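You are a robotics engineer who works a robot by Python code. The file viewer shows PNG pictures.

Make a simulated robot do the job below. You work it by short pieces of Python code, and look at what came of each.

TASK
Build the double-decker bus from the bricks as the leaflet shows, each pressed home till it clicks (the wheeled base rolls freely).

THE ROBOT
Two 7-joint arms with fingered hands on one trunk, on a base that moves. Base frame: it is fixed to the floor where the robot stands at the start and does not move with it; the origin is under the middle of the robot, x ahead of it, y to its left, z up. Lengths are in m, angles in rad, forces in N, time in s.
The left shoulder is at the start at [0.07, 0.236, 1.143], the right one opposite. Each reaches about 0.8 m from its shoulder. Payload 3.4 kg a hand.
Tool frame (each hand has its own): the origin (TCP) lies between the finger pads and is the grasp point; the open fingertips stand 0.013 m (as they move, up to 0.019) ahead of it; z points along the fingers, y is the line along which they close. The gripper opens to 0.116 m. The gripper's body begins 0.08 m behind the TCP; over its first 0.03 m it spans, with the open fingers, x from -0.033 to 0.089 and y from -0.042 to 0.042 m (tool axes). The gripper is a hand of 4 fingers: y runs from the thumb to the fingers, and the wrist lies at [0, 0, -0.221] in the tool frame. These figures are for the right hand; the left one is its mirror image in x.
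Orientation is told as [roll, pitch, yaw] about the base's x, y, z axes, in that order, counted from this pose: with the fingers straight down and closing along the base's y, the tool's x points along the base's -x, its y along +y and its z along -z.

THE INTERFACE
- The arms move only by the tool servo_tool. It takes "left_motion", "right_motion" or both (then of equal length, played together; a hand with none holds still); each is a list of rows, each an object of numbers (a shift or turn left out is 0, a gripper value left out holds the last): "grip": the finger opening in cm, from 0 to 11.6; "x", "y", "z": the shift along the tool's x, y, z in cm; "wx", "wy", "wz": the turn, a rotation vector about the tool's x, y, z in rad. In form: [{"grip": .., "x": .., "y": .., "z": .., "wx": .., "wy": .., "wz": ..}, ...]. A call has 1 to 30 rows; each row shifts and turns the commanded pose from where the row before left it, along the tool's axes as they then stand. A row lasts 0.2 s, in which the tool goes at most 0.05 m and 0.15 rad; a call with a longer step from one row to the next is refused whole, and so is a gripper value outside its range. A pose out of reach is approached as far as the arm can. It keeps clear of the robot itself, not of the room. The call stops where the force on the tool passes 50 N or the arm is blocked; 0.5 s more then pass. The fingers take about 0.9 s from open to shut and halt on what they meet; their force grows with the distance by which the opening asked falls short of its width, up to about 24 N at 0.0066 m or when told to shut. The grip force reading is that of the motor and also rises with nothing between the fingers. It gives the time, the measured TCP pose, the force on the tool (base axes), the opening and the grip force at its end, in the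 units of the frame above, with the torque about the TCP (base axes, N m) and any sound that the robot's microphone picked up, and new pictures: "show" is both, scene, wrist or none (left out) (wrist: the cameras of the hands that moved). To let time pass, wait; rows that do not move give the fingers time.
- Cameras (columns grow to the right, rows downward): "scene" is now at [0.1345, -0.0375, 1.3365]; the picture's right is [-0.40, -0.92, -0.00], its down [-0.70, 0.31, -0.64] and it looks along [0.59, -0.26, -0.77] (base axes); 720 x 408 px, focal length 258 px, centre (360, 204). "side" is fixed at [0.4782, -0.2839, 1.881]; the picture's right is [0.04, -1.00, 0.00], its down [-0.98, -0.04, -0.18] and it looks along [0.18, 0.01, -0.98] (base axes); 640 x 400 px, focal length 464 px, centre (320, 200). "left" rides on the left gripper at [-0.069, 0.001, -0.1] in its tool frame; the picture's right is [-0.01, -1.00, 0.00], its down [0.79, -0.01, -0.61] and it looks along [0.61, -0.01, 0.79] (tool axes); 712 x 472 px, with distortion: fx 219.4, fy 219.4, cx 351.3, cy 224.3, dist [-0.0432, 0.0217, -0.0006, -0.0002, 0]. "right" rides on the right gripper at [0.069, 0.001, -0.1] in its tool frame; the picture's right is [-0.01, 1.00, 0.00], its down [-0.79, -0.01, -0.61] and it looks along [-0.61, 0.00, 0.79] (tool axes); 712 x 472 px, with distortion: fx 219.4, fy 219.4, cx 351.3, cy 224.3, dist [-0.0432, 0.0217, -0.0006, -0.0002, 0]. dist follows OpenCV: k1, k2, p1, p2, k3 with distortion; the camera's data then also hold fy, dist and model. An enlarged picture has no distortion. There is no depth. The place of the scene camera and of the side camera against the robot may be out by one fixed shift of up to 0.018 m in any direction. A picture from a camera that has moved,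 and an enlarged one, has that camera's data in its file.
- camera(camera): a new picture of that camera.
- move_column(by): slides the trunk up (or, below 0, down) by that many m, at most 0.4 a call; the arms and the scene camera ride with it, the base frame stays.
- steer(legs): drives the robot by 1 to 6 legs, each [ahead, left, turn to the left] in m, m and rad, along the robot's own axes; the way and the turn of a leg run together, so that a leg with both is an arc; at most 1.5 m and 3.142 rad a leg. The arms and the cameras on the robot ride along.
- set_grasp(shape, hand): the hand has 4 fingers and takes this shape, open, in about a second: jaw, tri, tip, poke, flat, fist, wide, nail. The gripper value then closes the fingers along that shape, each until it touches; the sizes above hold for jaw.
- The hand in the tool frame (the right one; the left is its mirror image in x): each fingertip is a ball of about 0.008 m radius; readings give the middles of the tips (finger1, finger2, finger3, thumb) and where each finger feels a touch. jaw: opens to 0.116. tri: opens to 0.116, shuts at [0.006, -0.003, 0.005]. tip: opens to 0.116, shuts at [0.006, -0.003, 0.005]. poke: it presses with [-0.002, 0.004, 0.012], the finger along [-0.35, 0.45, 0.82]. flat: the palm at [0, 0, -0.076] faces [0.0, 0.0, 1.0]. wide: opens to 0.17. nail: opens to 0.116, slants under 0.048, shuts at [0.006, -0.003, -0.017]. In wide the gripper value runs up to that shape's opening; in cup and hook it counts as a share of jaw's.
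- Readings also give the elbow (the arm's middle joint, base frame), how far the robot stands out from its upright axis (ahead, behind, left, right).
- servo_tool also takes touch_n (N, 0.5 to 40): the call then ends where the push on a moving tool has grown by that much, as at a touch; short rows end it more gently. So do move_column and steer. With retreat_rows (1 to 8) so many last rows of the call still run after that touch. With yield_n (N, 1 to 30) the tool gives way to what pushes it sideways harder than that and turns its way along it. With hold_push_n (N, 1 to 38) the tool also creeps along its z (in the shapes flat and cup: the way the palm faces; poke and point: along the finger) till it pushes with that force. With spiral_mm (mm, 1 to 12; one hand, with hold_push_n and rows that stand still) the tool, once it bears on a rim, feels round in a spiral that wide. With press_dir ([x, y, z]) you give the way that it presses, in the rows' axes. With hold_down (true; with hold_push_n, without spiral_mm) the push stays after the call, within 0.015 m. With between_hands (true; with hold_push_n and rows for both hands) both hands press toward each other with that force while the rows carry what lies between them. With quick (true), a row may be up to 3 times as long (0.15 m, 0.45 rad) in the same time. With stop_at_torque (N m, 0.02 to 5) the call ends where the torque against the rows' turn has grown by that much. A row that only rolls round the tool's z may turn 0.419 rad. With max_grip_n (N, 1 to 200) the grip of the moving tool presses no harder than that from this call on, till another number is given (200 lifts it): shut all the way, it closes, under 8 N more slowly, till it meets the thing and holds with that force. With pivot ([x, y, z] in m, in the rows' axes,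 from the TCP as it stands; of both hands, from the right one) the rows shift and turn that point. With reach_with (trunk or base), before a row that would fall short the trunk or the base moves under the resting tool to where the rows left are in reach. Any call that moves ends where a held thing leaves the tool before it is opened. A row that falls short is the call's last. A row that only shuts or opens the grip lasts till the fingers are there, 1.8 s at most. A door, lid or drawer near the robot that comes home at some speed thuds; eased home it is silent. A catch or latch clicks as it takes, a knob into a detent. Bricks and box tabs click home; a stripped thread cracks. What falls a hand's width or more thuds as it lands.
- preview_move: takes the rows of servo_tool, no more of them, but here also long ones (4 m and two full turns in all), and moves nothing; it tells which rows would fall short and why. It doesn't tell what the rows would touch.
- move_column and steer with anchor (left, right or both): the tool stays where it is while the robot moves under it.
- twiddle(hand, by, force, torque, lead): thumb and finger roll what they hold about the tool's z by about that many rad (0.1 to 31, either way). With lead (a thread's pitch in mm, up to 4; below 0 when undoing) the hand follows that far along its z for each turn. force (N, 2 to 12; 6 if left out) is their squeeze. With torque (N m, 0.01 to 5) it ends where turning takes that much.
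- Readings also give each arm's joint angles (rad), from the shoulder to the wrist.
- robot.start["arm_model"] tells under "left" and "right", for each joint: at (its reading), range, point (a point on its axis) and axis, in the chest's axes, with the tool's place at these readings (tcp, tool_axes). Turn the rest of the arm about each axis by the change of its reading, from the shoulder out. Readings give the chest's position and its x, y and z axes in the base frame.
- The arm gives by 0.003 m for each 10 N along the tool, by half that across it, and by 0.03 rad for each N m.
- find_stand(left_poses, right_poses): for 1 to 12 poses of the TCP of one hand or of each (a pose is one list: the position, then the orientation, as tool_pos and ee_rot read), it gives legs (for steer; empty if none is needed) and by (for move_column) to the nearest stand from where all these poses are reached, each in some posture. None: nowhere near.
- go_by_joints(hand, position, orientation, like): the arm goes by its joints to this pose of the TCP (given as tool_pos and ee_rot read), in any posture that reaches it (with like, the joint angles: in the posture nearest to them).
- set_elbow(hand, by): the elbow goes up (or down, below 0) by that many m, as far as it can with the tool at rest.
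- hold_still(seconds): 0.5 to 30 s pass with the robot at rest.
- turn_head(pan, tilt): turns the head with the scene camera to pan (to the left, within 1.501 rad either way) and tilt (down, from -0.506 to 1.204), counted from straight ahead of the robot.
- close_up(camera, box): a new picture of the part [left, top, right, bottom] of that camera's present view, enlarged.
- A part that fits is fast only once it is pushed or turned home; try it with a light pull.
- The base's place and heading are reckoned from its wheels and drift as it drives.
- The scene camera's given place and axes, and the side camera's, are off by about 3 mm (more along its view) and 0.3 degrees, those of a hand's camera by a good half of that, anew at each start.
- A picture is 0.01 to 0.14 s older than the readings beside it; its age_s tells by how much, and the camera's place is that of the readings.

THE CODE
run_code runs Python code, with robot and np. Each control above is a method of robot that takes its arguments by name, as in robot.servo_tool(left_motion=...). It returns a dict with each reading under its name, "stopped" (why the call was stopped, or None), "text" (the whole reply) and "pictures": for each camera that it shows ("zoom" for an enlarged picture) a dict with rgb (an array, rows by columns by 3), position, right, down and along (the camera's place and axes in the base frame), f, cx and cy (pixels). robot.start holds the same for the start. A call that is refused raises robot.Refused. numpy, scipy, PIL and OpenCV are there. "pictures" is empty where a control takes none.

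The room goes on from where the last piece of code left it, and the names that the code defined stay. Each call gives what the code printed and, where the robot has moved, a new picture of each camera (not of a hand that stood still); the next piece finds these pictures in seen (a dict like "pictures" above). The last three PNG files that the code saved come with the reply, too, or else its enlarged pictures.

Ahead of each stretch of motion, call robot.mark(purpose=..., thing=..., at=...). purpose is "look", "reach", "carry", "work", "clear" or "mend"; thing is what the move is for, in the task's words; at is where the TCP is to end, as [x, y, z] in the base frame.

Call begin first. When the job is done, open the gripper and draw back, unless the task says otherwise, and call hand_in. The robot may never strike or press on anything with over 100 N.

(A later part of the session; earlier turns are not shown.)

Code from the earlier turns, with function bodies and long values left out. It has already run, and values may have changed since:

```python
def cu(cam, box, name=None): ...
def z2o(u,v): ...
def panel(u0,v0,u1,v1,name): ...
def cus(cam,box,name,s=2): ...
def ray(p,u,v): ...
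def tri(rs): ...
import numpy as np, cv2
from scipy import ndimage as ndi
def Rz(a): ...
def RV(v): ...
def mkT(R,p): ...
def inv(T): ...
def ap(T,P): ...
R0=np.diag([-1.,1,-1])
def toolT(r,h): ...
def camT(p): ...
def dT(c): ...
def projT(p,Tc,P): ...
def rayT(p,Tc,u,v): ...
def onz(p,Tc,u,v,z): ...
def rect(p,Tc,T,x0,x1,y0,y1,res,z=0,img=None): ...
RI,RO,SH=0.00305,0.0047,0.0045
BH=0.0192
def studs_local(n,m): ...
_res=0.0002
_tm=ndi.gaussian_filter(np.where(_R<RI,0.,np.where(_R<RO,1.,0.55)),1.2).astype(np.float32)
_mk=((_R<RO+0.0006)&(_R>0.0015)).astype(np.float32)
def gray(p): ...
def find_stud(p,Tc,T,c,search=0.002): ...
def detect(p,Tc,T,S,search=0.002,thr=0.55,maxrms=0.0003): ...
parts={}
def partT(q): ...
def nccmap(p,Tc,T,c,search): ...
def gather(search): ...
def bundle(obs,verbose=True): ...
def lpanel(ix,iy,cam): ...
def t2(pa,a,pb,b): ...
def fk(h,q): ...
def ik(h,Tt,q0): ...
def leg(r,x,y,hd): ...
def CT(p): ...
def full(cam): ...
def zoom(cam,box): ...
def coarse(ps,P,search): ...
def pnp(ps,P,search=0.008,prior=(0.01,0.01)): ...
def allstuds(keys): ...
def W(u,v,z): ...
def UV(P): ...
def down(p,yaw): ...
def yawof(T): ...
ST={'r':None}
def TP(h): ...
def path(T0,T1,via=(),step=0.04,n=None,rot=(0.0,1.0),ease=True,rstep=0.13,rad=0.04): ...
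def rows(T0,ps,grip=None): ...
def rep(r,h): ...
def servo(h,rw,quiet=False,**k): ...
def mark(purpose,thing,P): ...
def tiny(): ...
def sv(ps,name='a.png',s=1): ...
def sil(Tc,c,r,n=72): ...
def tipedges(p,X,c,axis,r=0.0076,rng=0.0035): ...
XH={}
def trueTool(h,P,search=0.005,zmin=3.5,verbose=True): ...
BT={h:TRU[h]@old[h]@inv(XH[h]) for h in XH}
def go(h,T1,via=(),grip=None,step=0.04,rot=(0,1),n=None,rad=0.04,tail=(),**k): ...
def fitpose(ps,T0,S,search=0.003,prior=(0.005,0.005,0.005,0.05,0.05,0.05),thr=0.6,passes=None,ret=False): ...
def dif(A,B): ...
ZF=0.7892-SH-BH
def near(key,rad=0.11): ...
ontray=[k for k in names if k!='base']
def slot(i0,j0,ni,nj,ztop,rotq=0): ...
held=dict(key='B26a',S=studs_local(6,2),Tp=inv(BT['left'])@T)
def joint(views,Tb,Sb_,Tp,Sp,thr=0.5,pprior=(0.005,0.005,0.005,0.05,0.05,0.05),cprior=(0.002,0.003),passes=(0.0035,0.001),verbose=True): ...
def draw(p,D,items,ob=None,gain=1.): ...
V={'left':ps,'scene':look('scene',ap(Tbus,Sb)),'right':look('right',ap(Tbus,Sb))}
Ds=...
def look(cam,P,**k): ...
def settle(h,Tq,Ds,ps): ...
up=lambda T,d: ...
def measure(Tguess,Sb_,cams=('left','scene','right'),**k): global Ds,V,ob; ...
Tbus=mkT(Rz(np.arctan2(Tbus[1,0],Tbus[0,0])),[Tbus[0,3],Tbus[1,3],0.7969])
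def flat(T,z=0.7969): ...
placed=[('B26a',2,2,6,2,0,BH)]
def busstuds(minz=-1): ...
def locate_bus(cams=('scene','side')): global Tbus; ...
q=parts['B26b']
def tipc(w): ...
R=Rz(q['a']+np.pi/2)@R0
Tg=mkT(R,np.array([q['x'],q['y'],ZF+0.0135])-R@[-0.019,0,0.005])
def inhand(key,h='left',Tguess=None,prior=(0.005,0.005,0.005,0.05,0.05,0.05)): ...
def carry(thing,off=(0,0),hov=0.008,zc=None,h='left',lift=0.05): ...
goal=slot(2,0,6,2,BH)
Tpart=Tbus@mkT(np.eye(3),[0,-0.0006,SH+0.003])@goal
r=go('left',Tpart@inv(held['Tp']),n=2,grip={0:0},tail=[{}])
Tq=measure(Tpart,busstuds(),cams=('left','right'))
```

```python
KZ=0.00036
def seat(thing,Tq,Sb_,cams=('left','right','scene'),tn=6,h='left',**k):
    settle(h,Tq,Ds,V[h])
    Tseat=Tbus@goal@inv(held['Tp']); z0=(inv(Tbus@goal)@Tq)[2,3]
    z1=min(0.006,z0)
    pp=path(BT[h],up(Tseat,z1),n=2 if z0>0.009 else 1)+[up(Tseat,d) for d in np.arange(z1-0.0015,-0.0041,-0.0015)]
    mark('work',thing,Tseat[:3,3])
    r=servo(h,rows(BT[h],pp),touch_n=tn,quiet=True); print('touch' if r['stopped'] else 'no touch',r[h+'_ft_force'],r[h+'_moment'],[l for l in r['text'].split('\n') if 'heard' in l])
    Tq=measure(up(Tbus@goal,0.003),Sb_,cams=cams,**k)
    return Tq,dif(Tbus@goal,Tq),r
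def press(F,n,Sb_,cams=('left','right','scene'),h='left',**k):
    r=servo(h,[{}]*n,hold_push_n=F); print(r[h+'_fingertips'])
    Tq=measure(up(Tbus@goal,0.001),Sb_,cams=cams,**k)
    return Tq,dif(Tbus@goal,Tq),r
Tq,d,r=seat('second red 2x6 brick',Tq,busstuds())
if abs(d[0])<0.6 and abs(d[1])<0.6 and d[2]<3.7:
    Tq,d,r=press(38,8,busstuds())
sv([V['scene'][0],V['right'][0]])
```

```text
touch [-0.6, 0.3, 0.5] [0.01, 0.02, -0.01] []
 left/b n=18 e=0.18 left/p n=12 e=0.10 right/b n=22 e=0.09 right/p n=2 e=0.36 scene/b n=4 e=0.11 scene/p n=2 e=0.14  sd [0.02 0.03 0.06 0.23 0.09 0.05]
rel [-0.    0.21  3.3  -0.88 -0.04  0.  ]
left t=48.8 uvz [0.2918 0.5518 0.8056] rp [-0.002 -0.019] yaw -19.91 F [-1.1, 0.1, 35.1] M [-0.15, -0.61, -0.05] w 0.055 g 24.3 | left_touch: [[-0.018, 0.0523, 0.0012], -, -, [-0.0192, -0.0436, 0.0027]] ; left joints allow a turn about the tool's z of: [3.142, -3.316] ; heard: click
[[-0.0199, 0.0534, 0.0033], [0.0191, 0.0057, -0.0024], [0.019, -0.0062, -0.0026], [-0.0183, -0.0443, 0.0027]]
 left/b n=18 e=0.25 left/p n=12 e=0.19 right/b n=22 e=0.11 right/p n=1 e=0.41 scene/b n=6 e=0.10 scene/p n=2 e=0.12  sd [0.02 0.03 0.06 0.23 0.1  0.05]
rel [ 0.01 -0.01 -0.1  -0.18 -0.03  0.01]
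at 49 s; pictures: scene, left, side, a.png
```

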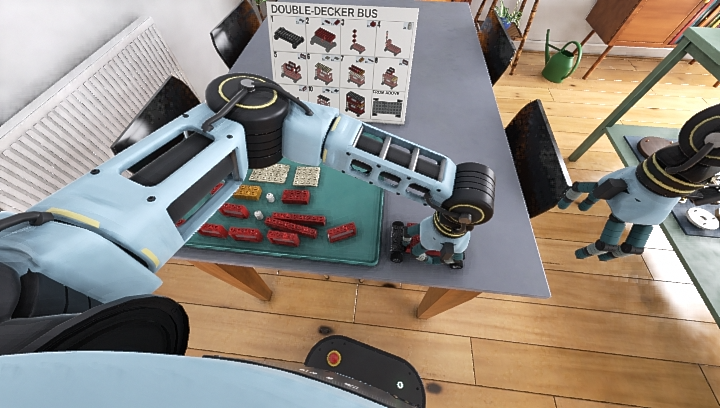

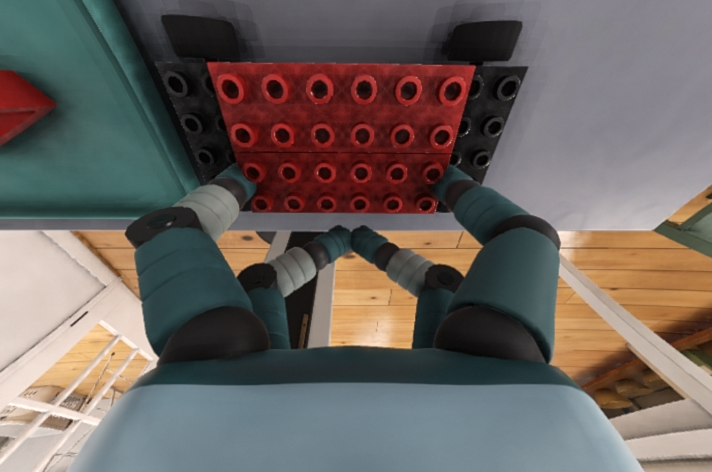

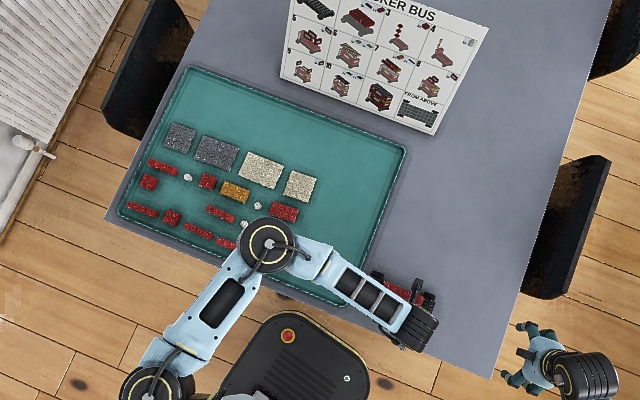

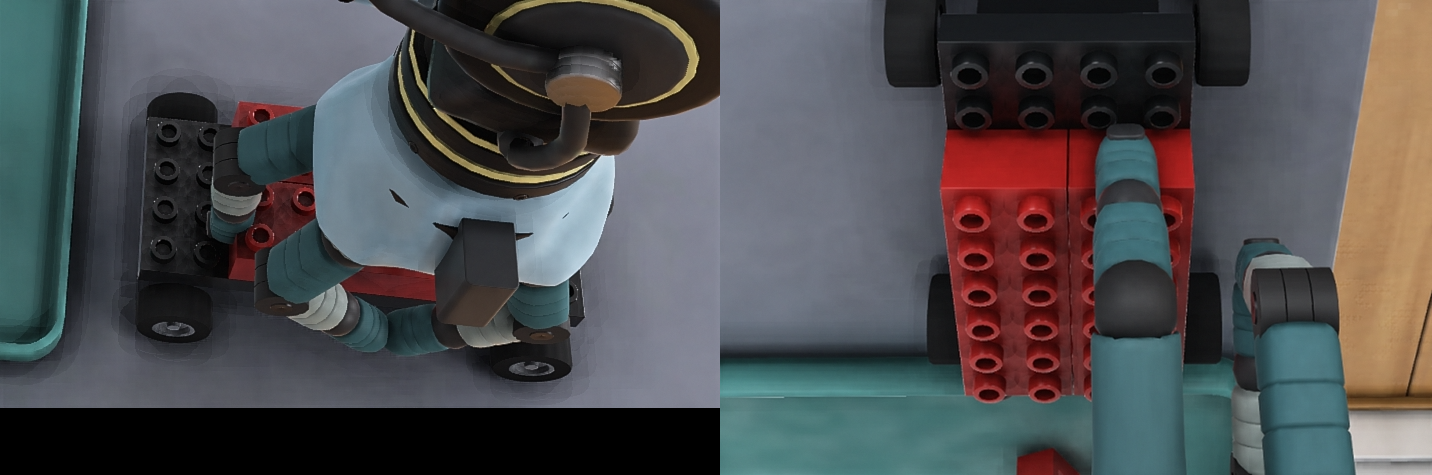

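```python
def release(thing,F,opening,h='left',add=None):
    d=max(0,KZ*F-0.001)*100
    mark('clear',thing,TP(h)[:3,3]+[0,0,0.04])
    rw=([dict(z=-d*0.6),dict(z=-d*0.4)] if d>0.5 else [dict(z=-d)] if d>0.05 else [])+[dict(grip=opening)]
    r=servo(h,rw)
    if add: placed.append(add); ontray.remove(add[0])
    global Tbus
    S=busstuds(); ps=look(h,ap(Tbus,S))
    T,n,e=fitpose(ps,Tbus,S,0.005,prior=(.005,.005,.003,.003,.003,.02),thr=0.5); print('bus after release',n,round(e,2),dif(Tbus,T))
    BT[h]=CT(ps[0])@inv(XH[h])
    return r
def grasp_pose(key,yawoff,ztip,pair=0,dx=0):
    q=parts[key]; R=Rz(q['a']+yawoff)@R0
    return mkT(R,np.array([q['x'],q['y'],ZF+ztip])+Rz(q['a'])@[dx,0,0]-R@[pair*0.019,0,0.005])
def reach(thing,Tg,opening,zh=0.832,h='left',zc=None,gi=3,rot=(0.15,0.95)):
    T1=Tg.copy(); T1[2,3]=zh; p0=BT[h][:3,3]; zc=zc or max(0.865,p0[2]+0.055)
    mark('reach',thing,Tg[:3,3])
    return go(h,T1,via=[[p0[0],p0[1],zc],[T1[0,3],T1[1,3],max(zh+0.025,0.86)]],grip={gi:opening},rot=rot,step=0.045)
release('second red 2x6 brick',35,10.6,add=('B26b',2,0,6,2,0,BH))
Tg=grasp_pose('B24',np.pi/2,0.0145,pair=-1)
r=reach('red 2x4 brick',Tg,7.4); print(r['left_fingertips'])
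T=trueTool('left',near('B24')); print(dif(BT['left'],T)); BT['left']=T
locate_bus(); tiny()
```

```text
left t=50.9 uvz [0.2908 0.5506 0.8086] rp [ 0.004 -0.007] yaw -19.97 F [-1.5, -0.7, 11.9] M [-0.05, -0.25, -0.03] w 0.1033 g 18.3 | left_touch: [[-0.0191, 0.051, 0.007], -, -, [-0.0183, -0.0525, 0.007]] ; left joints allow a turn about the tool's z of: [3.142, -3.316]
bus after release 30 0.13 [ 4.26  1.44  0.05 -0.01 -0.09 -0.1 ]
left t=53.8 uvz [-0.0424  0.6626  0.8299] rp [-0.002  0.002] yaw -16.70 F [-0.7, 1.4, 11.2] M [-0.06, -0.3, -0.05] w 0.0688 g 2.8 | left_touch: [[-0.0183, 0.0499, 0.0051], -, -, [-0.0188, -0.0464, 0.0054]] ; left joints allow a turn about the tool's z of: [2.443, -3.491]
[[-0.0192, 0.0514, 0.0037], [0.0196, 0.0312, 0.0054], [0.0186, -0.0311, 0.0051], [-0.0182, -0.0487, 0.0037]]
left pnp [-0.0003 -0.0008 -0.0003 -0.0005 -0.001   0.0009] 29 0.101
[-2.86  0.37  2.78  0.22  0.08  0.41]
bus scene 0 9 [0.2881 0.5825 0.7969] [0. 0. 0. 0. 0. 0.]
bus side 0 9 [0.2881 0.5825 0.7969] [0. 0. 0. 0. 0. 0.]
at 54 s; pictures: scene, left, side, t.png
```

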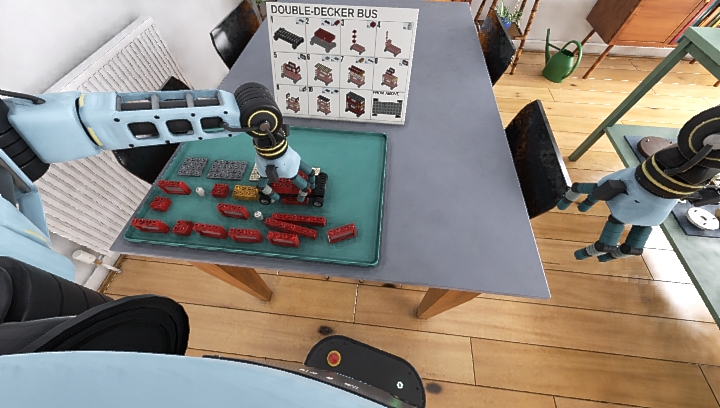

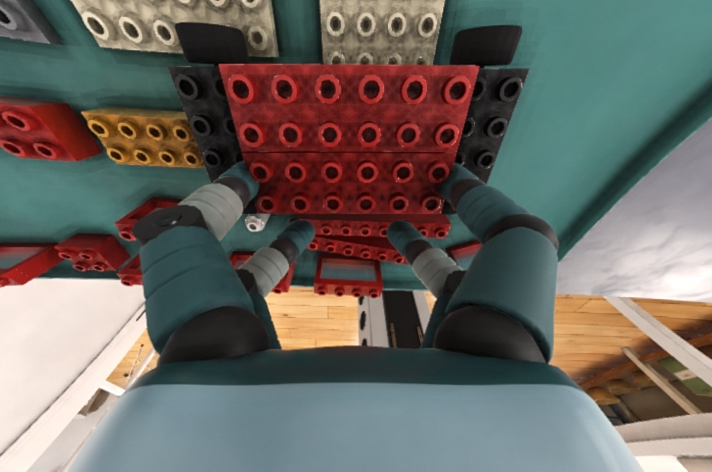

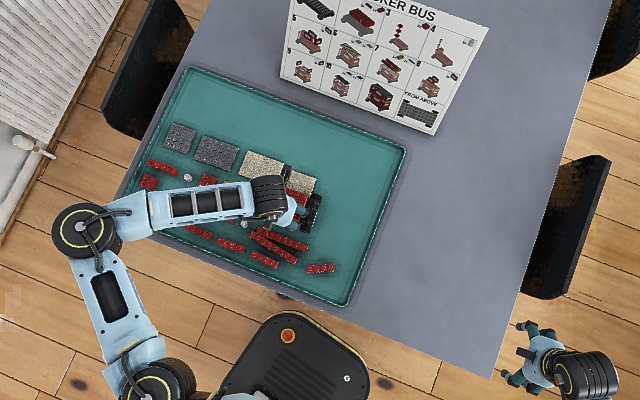

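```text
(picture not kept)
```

```python
Sall=busstuds()
# bus in the hand
p0=full('left'); p0['T']=BT['left']@XH['left']
Tguess=BT['left']@held['Tp']@inv(goal); Tguess=up(Tguess,0.004)
ps=look('left',ap(Tguess,Sall),p0=p0)
for p in ps: p['T']=p0['T']
Tb,n,e=fitpose(ps,Tguess,Sall,0.007,thr=0.5); print(n,e,UV(Tb[:3,3]),dif(Tguess,Tb))
Tinh=inv(BT['left'])@Tb; print(Tinh)
Tsite=Tbus.copy()
T1=up(Tsite,0.008)@inv(Tinh); print(dif(down(T1[:3,3],yawof(T1)),T1))
T1=down(T1[:3,3],yawof(T1))
p0=BT['left'][:3,3]
mark('mend','wheeled base',T1[:3,3]-[0,0,0.008])
r=go('left',T1,via=[[p0[0],p0[1],0.895],[T1[0,3],T1[1,3],0.895]],step=0.035,rad=0.02,rot=(0.2,0.9)); print(r['left_fingertips'])
ps=look('left',ap(BT['left']@Tinh,Sall)); Tb,n,e=fitpose(ps,CT(ps[0])@inv(XH['left'])@Tinh,Sall,0.005,thr=0.5); print(n,e,UV(Tb[:3,3]),dif(Tsite,Tb))
A=look('scene',allstuds(['B24','O2','O3','C44','C46','La','Y24']),tiles=False)[0]; sv([A])
```

```text
30 0.17152698098388441 [-0.0426  0.6941  0.8174] [ 1.59 -1.04 -2.1  -3.42  0.42  0.18]
[[-0.0017 -0.9981 -0.0623 -0.0332]
 [-1.      0.0019 -0.0028  0.0011]
 [ 0.0029  0.0623 -0.9981  0.0117]
 [ 0.      0.      0.      1.    ]]
[ 0.    0.    0.    0.16 -3.57  0.  ]
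left t=57.7 uvz [0.2898 0.552  0.8121] rp [-0.001  0.009] yaw -19.62 F [-1.3, 0.4, -0.2] M [-0.04, -0.06, -0.02] w 0.0706 g 0.4 | left_touch: [[-0.0192, 0.0492, 0.0018], -, -, [-0.0184, -0.0457, 0.0037]] ; left joints allow a turn about the tool's z of: [3.142, -2.793]
[[-0.0192, 0.0514, 0.0037], [0.0188, 0.0342, 0.0036], [0.0193, -0.034, 0.0044], [-0.0182, -0.0487, 0.0037]]
30 0.2243513497956542 [0.2888 0.5808 0.8007] [ 0.77 -1.75  3.76 -3.89 -0.02 -0.54]
at 58 s; pictures: scene, left, side, a.png
```

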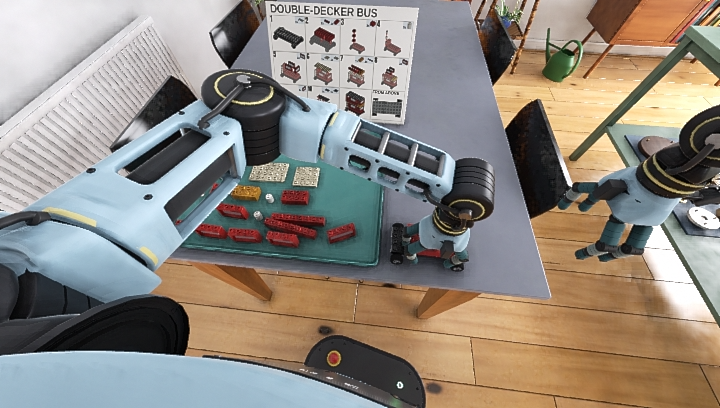

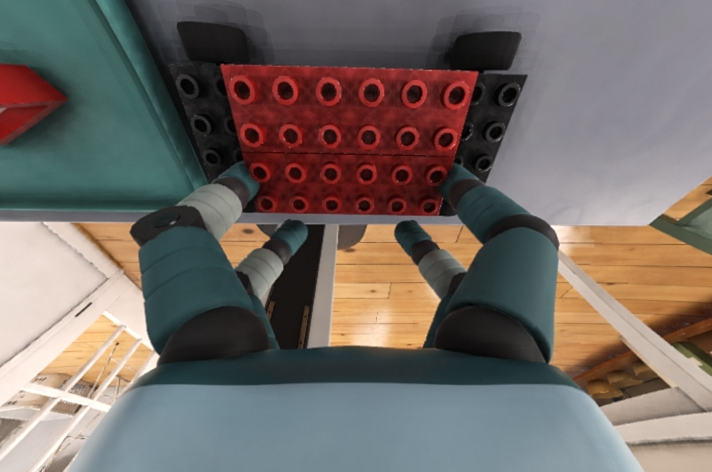

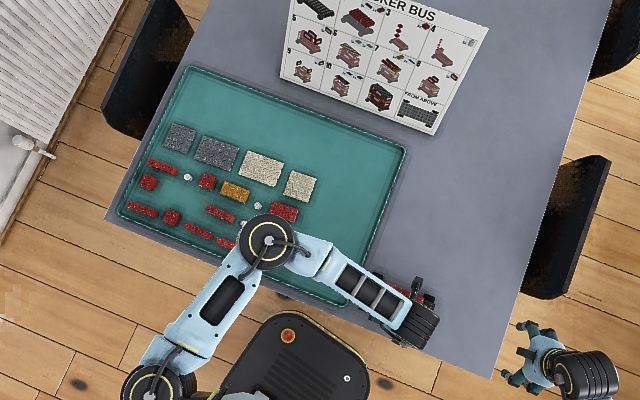

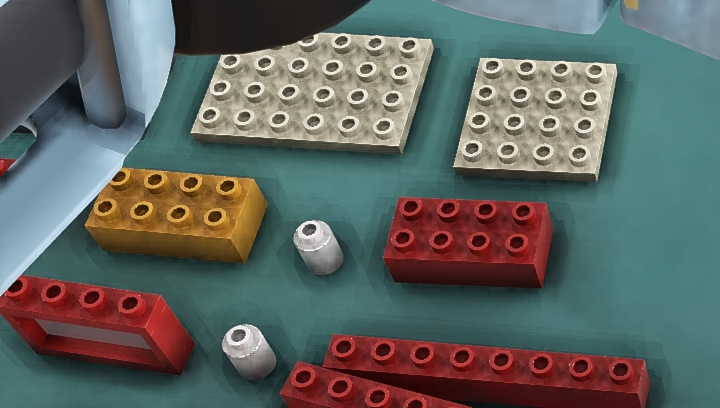

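```python
r=servo('left',[dict(z=0.15)]*4,touch_n=3)
r=servo('left',[dict(grip=11.6),{}]); print(r['left_fingertips'])
ps=look('left',ap(Tsite,Sall)); Tb,n,e=fitpose(ps,Tsite,Sall,0.006,thr=0.5); print(n,e,UV(Tb[:3,3]),dif(Tsite,Tb))
A=look('right',ap(Tsite,Sall),tiles=False)[0]; B=look('scene',ap(Tsite,Sall),tiles=False)[0]; sv([A,B])
```

```text
left t=59.0 uvz [0.2885 0.5515 0.8084] rp [-0.001  0.009] yaw -19.62 F [-1.2, 0.2, 2.3] M [-0.08, -0.06, -0.04] w 0.0706 g 1.0 | left_touch: [[-0.0195, 0.0491, 0.0024], -, -, [-0.0188, -0.0471, 0.0051]] ; left joints allow a turn about the tool's z of: [3.142, -2.793]
left t=60.8 uvz [0.2888 0.5515 0.8084] rp [0.001 0.011] yaw -19.62 F [-0.1, -0.2, 1.2] M [-0.03, 0.01, 0.02] w 0.1159 g 0.0 | left_touch: [-, -, -, [-0.019, -0.0662, 0.0123]] ; left joints allow a turn about the tool's z of: [3.142, -2.793]
[[-0.0188, 0.0661, 0.0049], [0.0193, 0.0665, 0.0051], [0.019, -0.0666, 0.0048], [-0.0182, -0.0658, 0.0054]]
23 0.6338493508325485 [0.2845 0.5819 0.7964] [-3.55 -0.65 -0.5  -0.57 -0.06 -0.78]
at 61 s; pictures: scene, left, side, a.png
```

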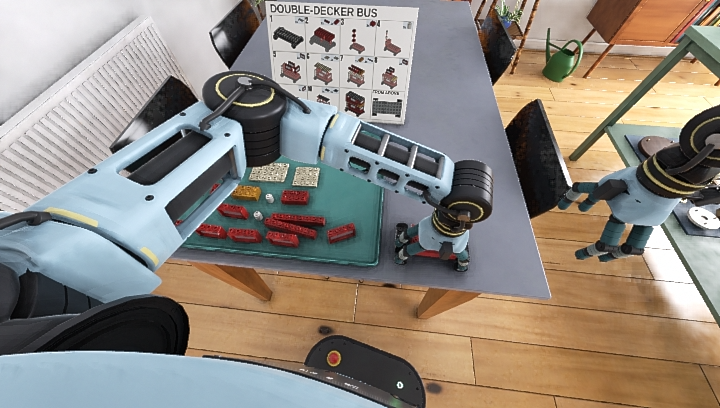

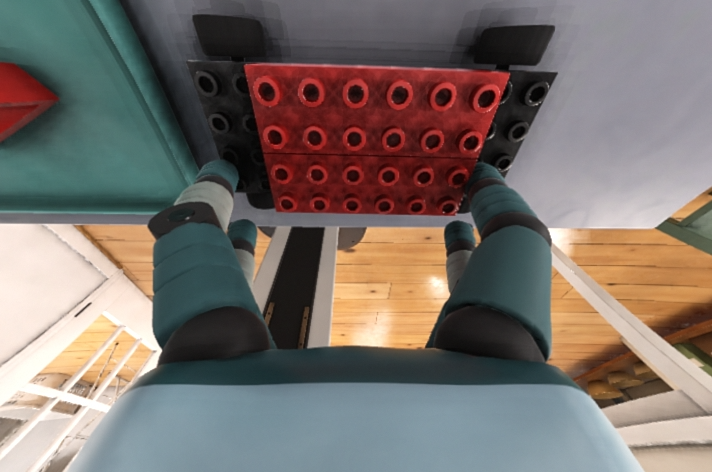

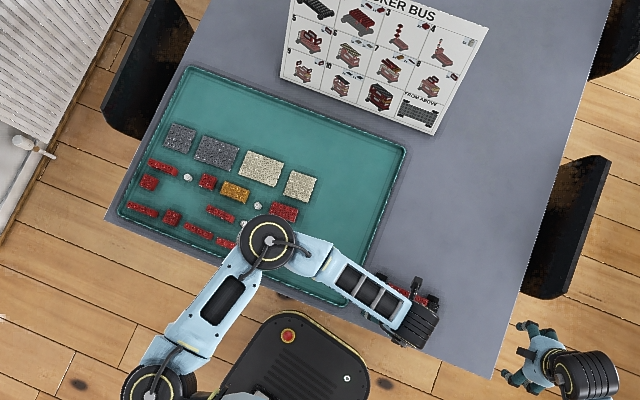

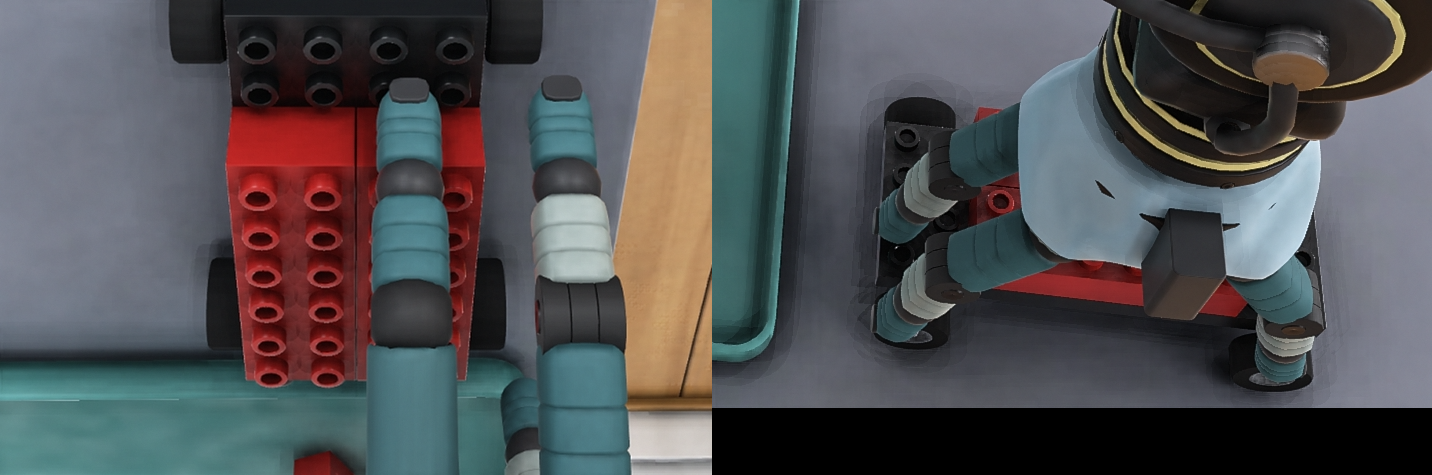

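```python
def findbus(cam,rng=0.022,ps=None,verbose=True,S=None):
    S=busstuds() if S is None else S
    ps=ps or look(cam,np.concatenate([ap(Tbus,S+[d,0,0]) for d in (-rng*0.6,rng*0.6)]))
    acc=0
    for p in ps:
        for c in S:
            Pw=ap(Tbus,c[None])
            if ap(inv(CT(p)),Pw)[0,2]<0.02: continue
            uv=projT(p,CT(p),Pw)[0]; h_,w_=p['rgb'].shape[:2]
            if uv.min()<-100 or uv[0]>w_+100 or uv[1]>h_+100: continue
            ex=27*_res+round(rng/_res)*_res; ey=(27+20)*_res
            im=rect(p,CT(p),Tbus,c[0]-ex,c[0]+ex,c[1]-ey,c[1]+ey,_res,z=c[2],img=gray(p))
            s=np.clip(np.nan_to_num(cv2.matchTemplate(im,_tm,cv2.TM_CCOEFF_NORMED,mask=_mk),nan=0,posinf=0,neginf=0),0,1)
            acc=acc+ndi.maximum_filter(s**3,5)
    if np.ndim(acc)==0: return Tbus,0,9,ps
    acc=ndi.gaussian_filter(acc,1.5); k=np.unravel_index(np.argmax(acc),acc.shape)
    sh=np.array([k[1]-acc.shape[1]//2,k[0]-acc.shape[0]//2,0])*_res
    a2=acc.copy(); a2[:,max(0,k[1]-30):k[1]+30]=0
    T,n,e=fitpose(ps,Tbus@mkT(np.eye(3),sh),S,0.003,prior=(.005,.005,.002,.003,.003,.03),thr=0.5)
    if verbose: print('bus',cam,n,round(e,2),'peak %.1f/%.1f'%(acc.max(),a2.max()),UV(T[:3,3]),dif(Tbus,T))
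    return T,n,e,ps
def locate_bus(cams=('scene','side')):
    global Tbus
    res=[findbus(c) for c in cams]; res=[x for x in res if x[1]>=5 and x[2]<0.4]
    if res: Tbus=flat(res[0][0])
    else: print('BUS NOT FOUND')
    return bool(res)
def touching(r,h='left'): return h+'_touch' in r
T,n,e,ps=findbus('left'); Tbus=flat(T); BT['left']=CT(ps[0])@inv(XH['left'])
mark('clear','wheeled base',BT['left'][:3,3]+[0,0,0.03])
r=go('left',up(BT['left'],0.03),n=2)
T,n,e,ps=findbus('left')
if not touching(r) and abs(T[2,3]-0.7969)<0.003:
    Tg=grasp_pose('B24',np.pi/2,0.0155,pair=-1)
    r=reach('red 2x4 brick',Tg,7.4,zc=0.87,rot=(0,0.9))
    T=trueTool('left',near('B24')); print(dif(BT['left'],T)); BT['left']=T
    locate_bus()
tiny()
```

```text
bus left 30 0.29 peak 19.0/16.4 [0.2995 0.582  0.7968] [11.41 -0.57 -0.05 -0.08 -0.05 -0.67]
left t=62.2 uvz [0.2888 0.5512 0.8353] rp [0.001 0.011] yaw -19.62 F [0.4, 0.1, 0.4] M [-0.01, -0.01, 0.0] w 0.1159 g 0.1 | left joints allow a turn about the tool's z of: [3.142, -2.793]
bus left 34 0.14 peak 27.8/21.6 [0.2978 0.5811 0.7972] [-1.69 -0.84  0.35 -0.07  0.03  0.  ]
left t=65.6 uvz [-0.0408  0.6617  0.8285] rp [0.    0.002] yaw -16.64 F [0.3, 0.6, -0.2] M [-0.03, 0.0, -0.01] w 0.075 g 0.0 | left joints allow a turn about the tool's z of: [2.443, -3.491]
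left pnp [ 0.     -0.0006 -0.0005  0.0017 -0.0002 -0.0005] 45 0.087
[-1.32  0.82  2.55 -0.18  0.11  0.38]
bus scene 40 0.05 peak 21.8/16.8 [0.2986 0.5815 0.7972] [-0.83 -0.44  0.26  0.03  0.02  0.06]
bus side 34 0.06 peak 17.5/13.7 [0.2987 0.5815 0.797 ] [-0.8  -0.43  0.1   0.02 -0.03  0.06]
at 66 s; pictures: scene, left, side, t.png
```

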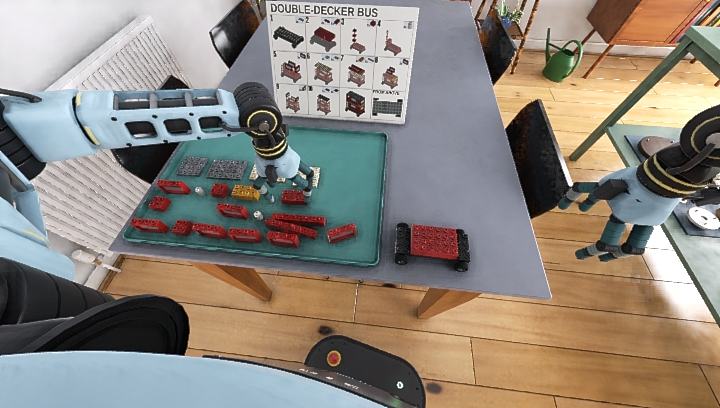

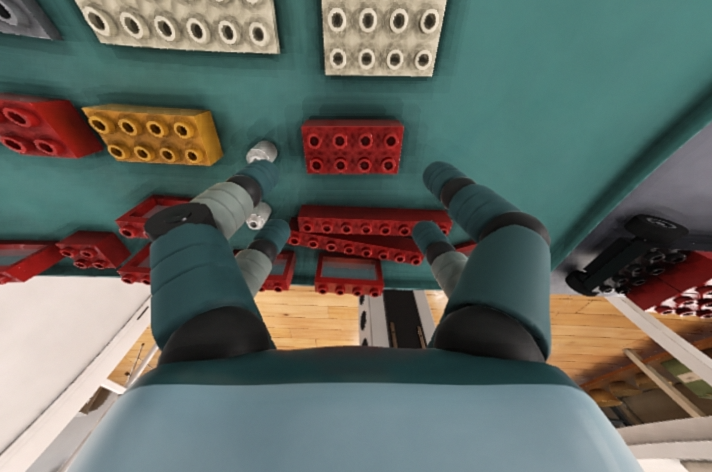

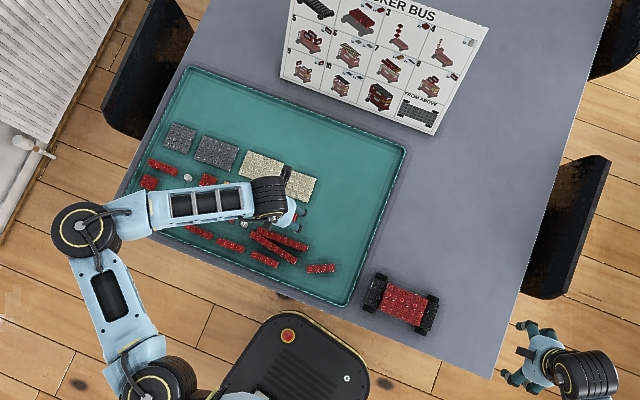

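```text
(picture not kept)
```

```python
def refit(key,h='left',cams=None):
    """part pose on the tray, seen from the hovering hand (hand pose BT)"""
    q=parts[key]; S=studs_local(q['n'],q['m']); T0=partT(q)
    p0=full(h); p0['T']=BT[h]@XH[h]; ps=look(h,ap(T0,S),p0=p0)
    for p in ps: p['T']=p0['T']
    T,n,e=fitpose(ps,T0,S,0.005,prior=(.005,.005,.0002,.001,.001,.05)); print('refit',key,n,round(e,2),dif(T0,T))
    if n: q.update(x=T[0,3],y=T[1,3],a=np.arctan2(T[1,0],T[0,0]))
    return n
def grab(key,Tg,grip,force=200,h='left'):
    r=go(h,Tg,via=[Tg[:3,3]+[0,0,0.028]],step=0.02,touch_n=None) if False else go(h,Tg,via=[Tg[:3,3]+[0,0,0.028]],step=0.02,tail=[dict(grip=grip)],max_grip_n=force)
    print(r[h+'_fingertips']); inhand(key); return r
refit('B24')
Tg=grasp_pose('B24',np.pi/2,0.0150,pair=-1)
r=grab('B24',Tg,0)
goal=slot(8,0,2,4,BH,1)
if touching(r):
    Tpart=carry('red 2x4 brick',off=(0.003,0))
    Tq=measure(Tpart,busstuds())
    sv([V['scene'][0],V['right'][0]])
```

```text
refit B24 8 0.03 [-0.08  0.01 -0.07 -0.   -0.   -0.01]
left t=68.2 uvz [-0.0402  0.6611  0.7878] rp [-0.004 -0.006] yaw -16.24 F [0.2, -0.3, 2.3] M [-0.04, -0.03, 0.03] w 0.0495 g 0.0 | left joints allow a turn about the tool's z of: [2.443, -3.491]
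[[-0.0191, 0.0388, 0.0049], [0.0192, 0.0289, 0.0047], [0.0198, -0.0263, 0.0053], [-0.0191, -0.0353, 0.0043]]
inhand 8 0.11 [-2.03 -0.22 -1.82 -0.73  0.26 -0.12]
at 68 s; pictures: scene, left, side, 338_zoom.png, 341_zoom.png
```

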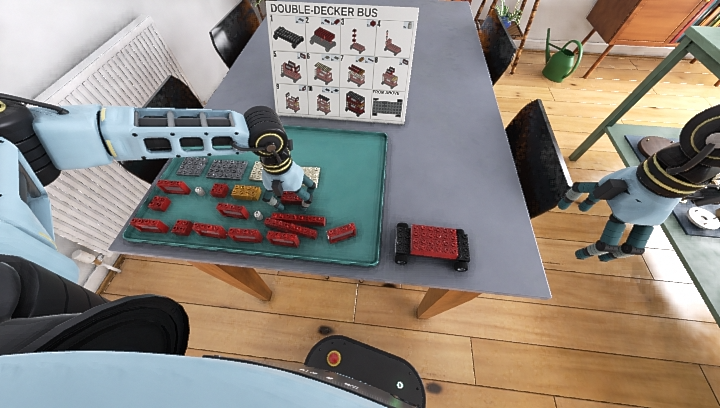

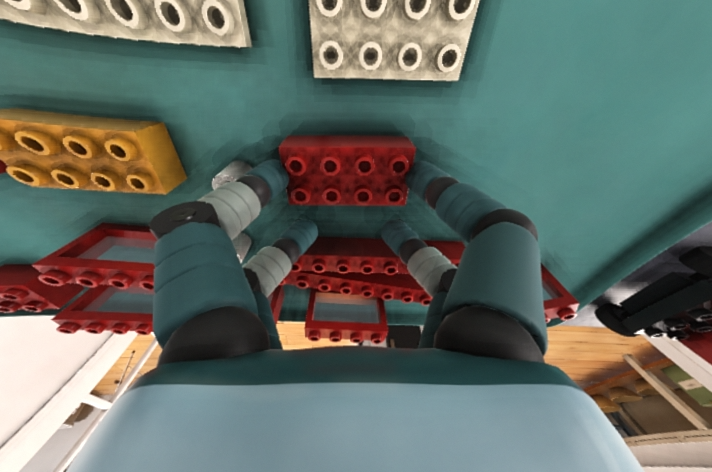

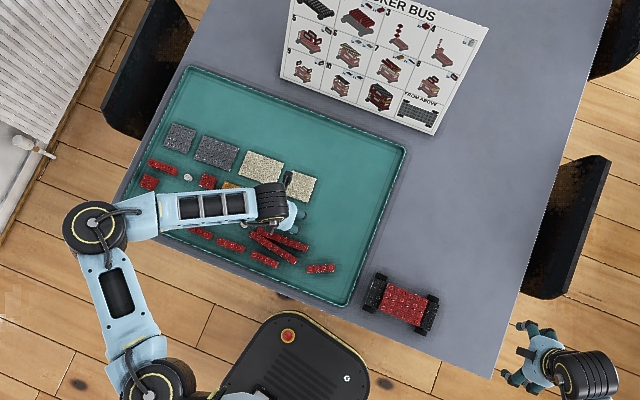

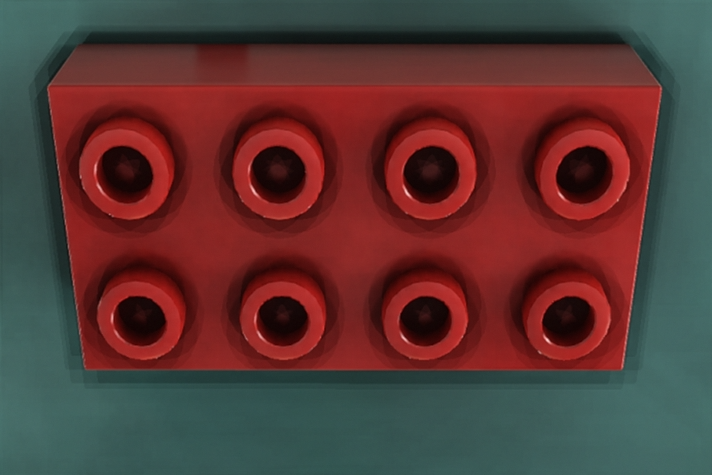

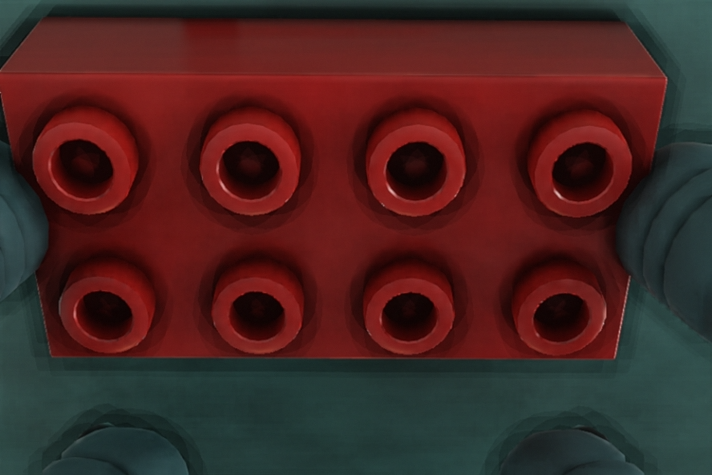

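```python
r=servo('left',[dict(grip=0)]); print(r['left_fingertips']); ps=inhand('B24'); tiny()
```

```text
left t=69.0 uvz [-0.0406  0.6611  0.7847] rp [-0.004 -0.004] yaw -16.24 F [-0.1, 0.6, 1.3] M [-0.01, -0.02, 0.02] w 0.0444 g 0.0 | left joints allow a turn about the tool's z of: [2.443, -3.491]
[[-0.0192, 0.0393, 0.0047], [0.0191, 0.0158, 0.005], [0.0186, -0.0135, 0.0057], [-0.0195, -0.0367, 0.0053]]
inhand 8 0.1 [-1.56 -0.25 -0.72 -0.48  0.12 -0.08]
at 69 s; pictures: scene, left, side, t.png
```

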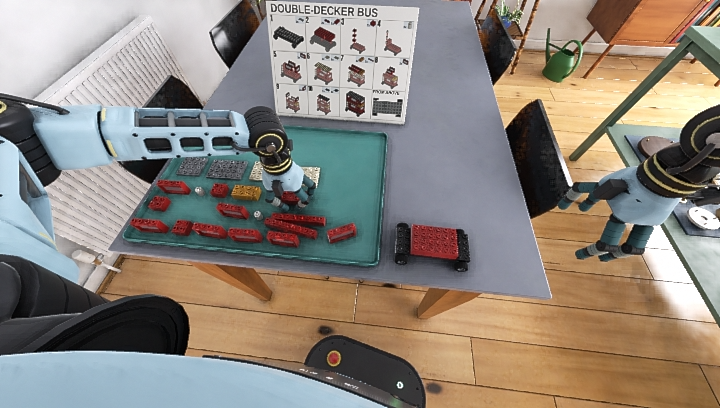

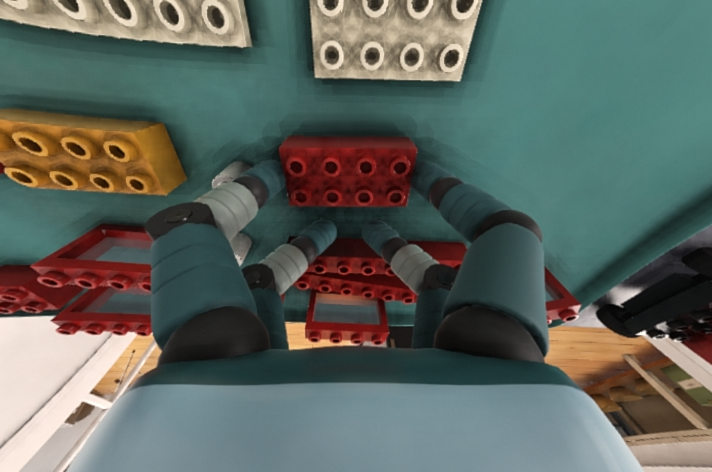

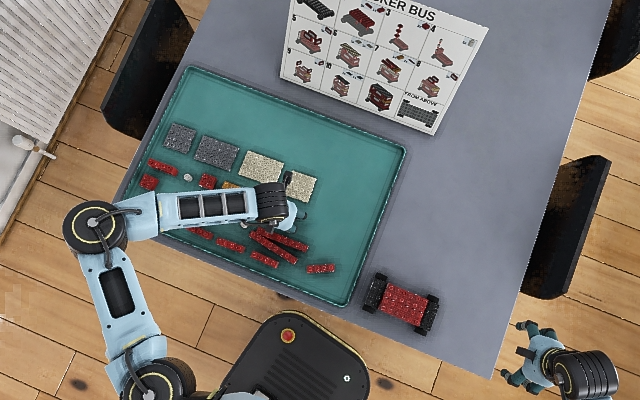

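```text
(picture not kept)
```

```python
r=servo('left',[dict(grip=0),{},{}]); print(r['left_fingertips']); ps=inhand('B24'); tiny()
```

```text
left t=70.3 uvz [-0.0396  0.6598  0.7875] rp [-0.004 -0.006] yaw -16.24 F [-1.4, -0.1, 6.2] M [-0.01, -0.11, 0.03] w 0.0321 g 23.8 | left joints allow a turn about the tool's z of: [2.443, -3.491]
[[-0.0189, 0.0361, 0.0043], [0.0192, 0.0054, 0.0043], [0.0186, -0.0029, 0.0047], [-0.0193, -0.033, 0.0039]]
inhand 8 0.11 [-1.32 -0.24 -2.4  -0.79  0.15 -0.1 ]
at 70 s; pictures: scene, left, side, t.png
```

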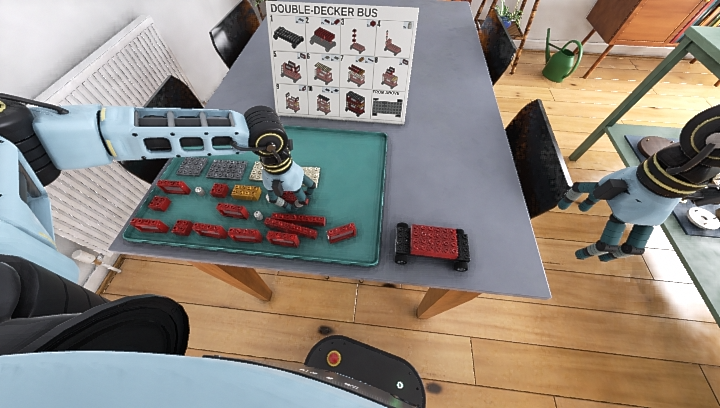

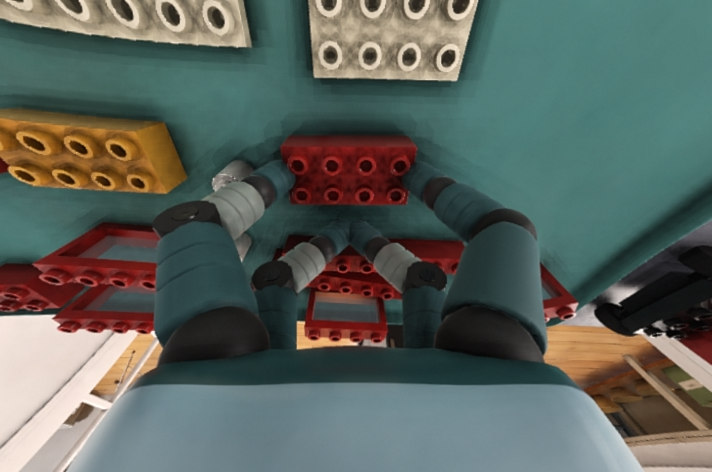

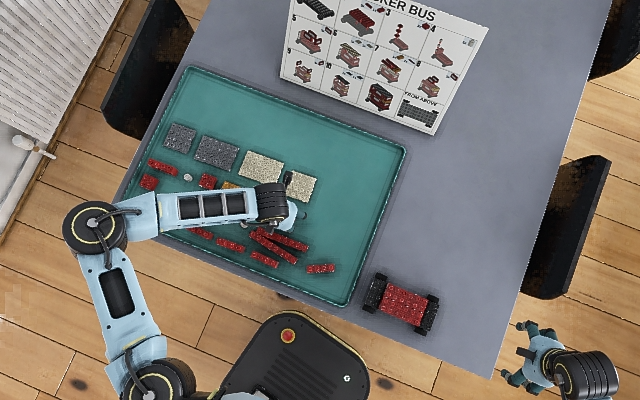

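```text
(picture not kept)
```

```python
print(held['Tp']); print(ST['r']['text'][:700])
A=zoom('left',[240,110,460,255]); B=look('scene',ap(BT['left'],np.array([[x,y,z] for x in (-.035,.035) for y in (-.05,.05) for z in (-.03,.02)])),tiles=False)[0]; sv([A,B])
```

```text
[[ 0.0017 -0.9999 -0.0137 -0.0188]
 [-1.     -0.0016 -0.0026  0.0013]
 [ 0.0026  0.0137 -0.9999 -0.0013]
 [ 0.      0.      0.      1.    ]]
time: 70.3
left_tool_pos: [0.6342, -0.1883, 0.788]
left_ee_rot: [-0.004, -0.006, -0.275]
left_ft_force: [-1.4, -0.1, 6.2]
left_mean force: [-0.09, 0.01, 1.67]
left_moment: [-0.01, -0.11, 0.03]
left_gripper_width: 0.0321
left_grasp_force: 23.8
left_shape: tip
left_fingertips: [[-0.0189, 0.0361, 0.0043], [0.0192, 0.0054, 0.0043], [0.0186, -0.0029, 0.0047], [-0.0193, -0.033, 0.0039]]
left_joint angles: [1.445, 1.187, -1.845, 1.953, -1.773, 1.22, -0.483]
left_elbow: [0.5443, 0.0876, 1.1162]
right_tool_pos: [0.3693, -0.6993, 0.9209]
right_ee_rot: [0.002, -0.005, 1.237]
right_ft_force: [0.4, -0.4, -0.3]
right_mean force: [0.0, -0.21, 0.06]
right_moment: [0.02, 0.0, 0.0]
right_gripper_width: 0.0799
at 70 s; pictures: a.png
```

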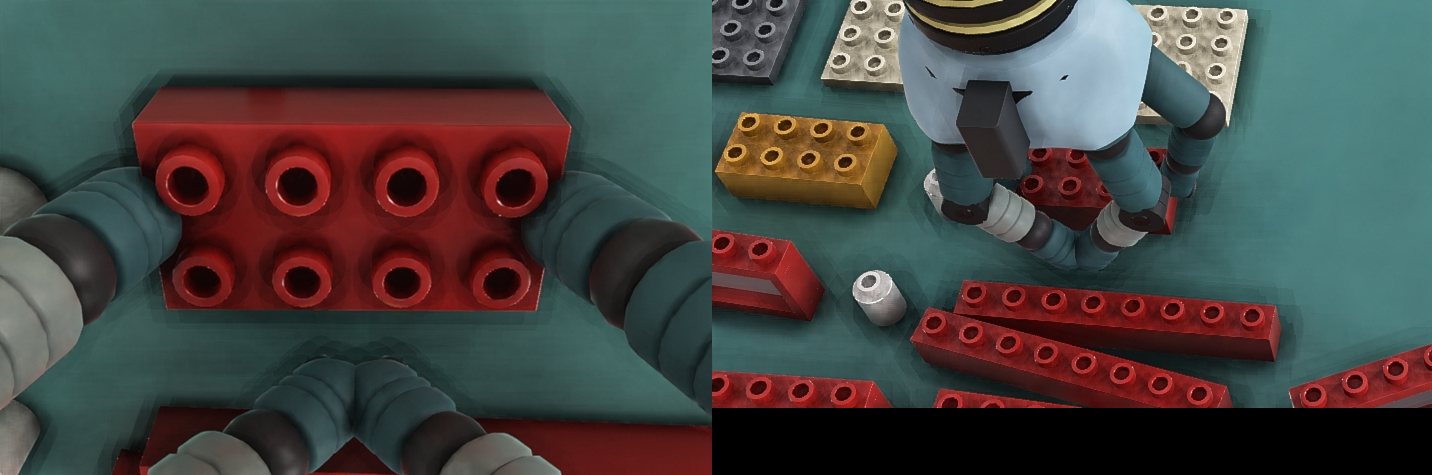

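```python
mark('carry','red 2x4 brick',(Tbus@goal@inv(held['Tp']))[:3,3])
old=held['Tp'].copy()
r=go('left',up(BT['left'],0.02),n=2); print(r['left_fingertips'])
inhand('B24',Tguess=BT['left']@old); print(held['Tp'][:3,3]); tiny()
```

```text
left t=71.3 uvz [-0.0399  0.6617  0.8042] rp [-0.006 -0.001] yaw -16.19 F [0.8, -0.3, 1.2] M [0.01, -0.01, 0.02] w 0.0306 g 24.3 | left_touch: [[-0.0184, 0.0334, 0.0042], -, -, [-0.0193, -0.0303, 0.004]] ; left joints allow a turn about the tool's z of: [2.443, -3.491]
[[-0.0193, 0.0349, 0.0028], [0.0184, 0.008, 0.0058], [0.0186, 0.0043, -0.0004], [-0.019, -0.031, 0.0037]]
inhand 8 0.09 [-0.78  0.05  1.24  0.16 -0.64  0.02]
[-0.0188  0.0021 -0.0026]
at 71 s; pictures: scene, left, side, t.png
```

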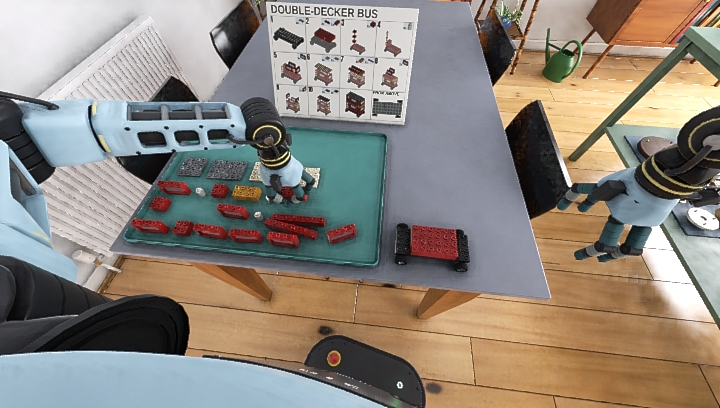

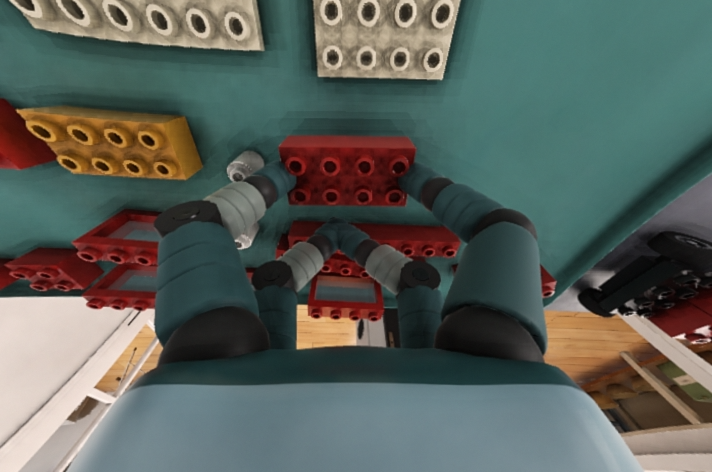

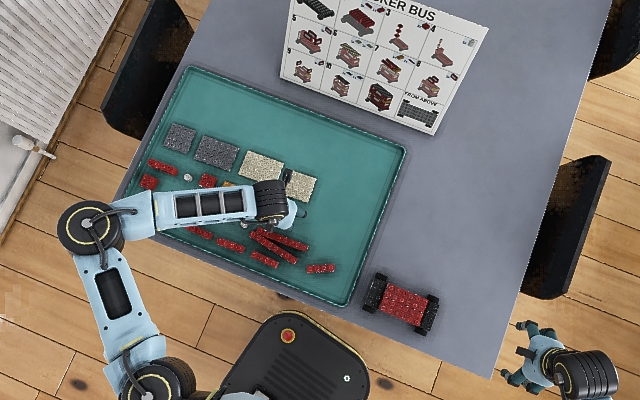

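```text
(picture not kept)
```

```python
def carry(thing,off=(0,0),hov=0.008,zc=None,h='left',level=True):
    Tpart=Tbus@mkT(np.eye(3),[off[0],off[1],SH+hov])@goal
    Th=Tpart@inv(held['Tp'])
    p0=BT[h][:3,3]; zc=zc or max(0.865,Th[2,3]+0.045)
    mark('carry',thing,(Tbus@goal@inv(held['Tp']))[:3,3])
    print('tilt',dif(down(Th[:3,3],yawof(Th)),Th)[3:])
    r=go(h,Th,via=[[p0[0],p0[1],max(0.87,min(zc,p0[2]+0.09))],[Th[0,3],Th[1,3],zc]],step=0.045,rot=(0.15,0.9))
    return Tpart
Tpart=carry('red 2x4 brick',off=(0.003,0)); print(ST['r']['left_fingertips'])
Tq=measure(Tpart,busstuds())
sv([V['scene'][0],V['right'][0]])
```

```text
tilt [-0.49 -0.62 -0.  ]
left t=75.9 uvz [0.3844 0.5851 0.8285] rp [ 0.004 -0.01 ] yaw 69.87 F [0.1, -0.4, 0.2] M [0.01, 0.04, 0.01] w 0.0306 g 24.2 | left_touch: [[-0.0189, 0.0342, 0.003], -, -, [-0.0186, -0.0302, 0.0041]] ; left joints allow a turn about the tool's z of: [4.363, -1.396]
[[-0.0193, 0.0349, 0.0028], [0.0184, 0.008, 0.0058], [0.0186, 0.0043, -0.0004], [-0.019, -0.031, 0.0037]]
 left/b n=12 e=0.44 left/p n=8 e=0.18 scene/b n=32 e=0.11 scene/p n=7 e=0.13 right/b n=24 e=0.17 right/p n=6 e=0.12  sd [0.04 0.04 0.07 0.24 0.13 0.07]
rel [ 0.51 -5.14 14.96  0.18 -0.27  0.31]
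at 76 s; pictures: scene, left, side, a.png
```

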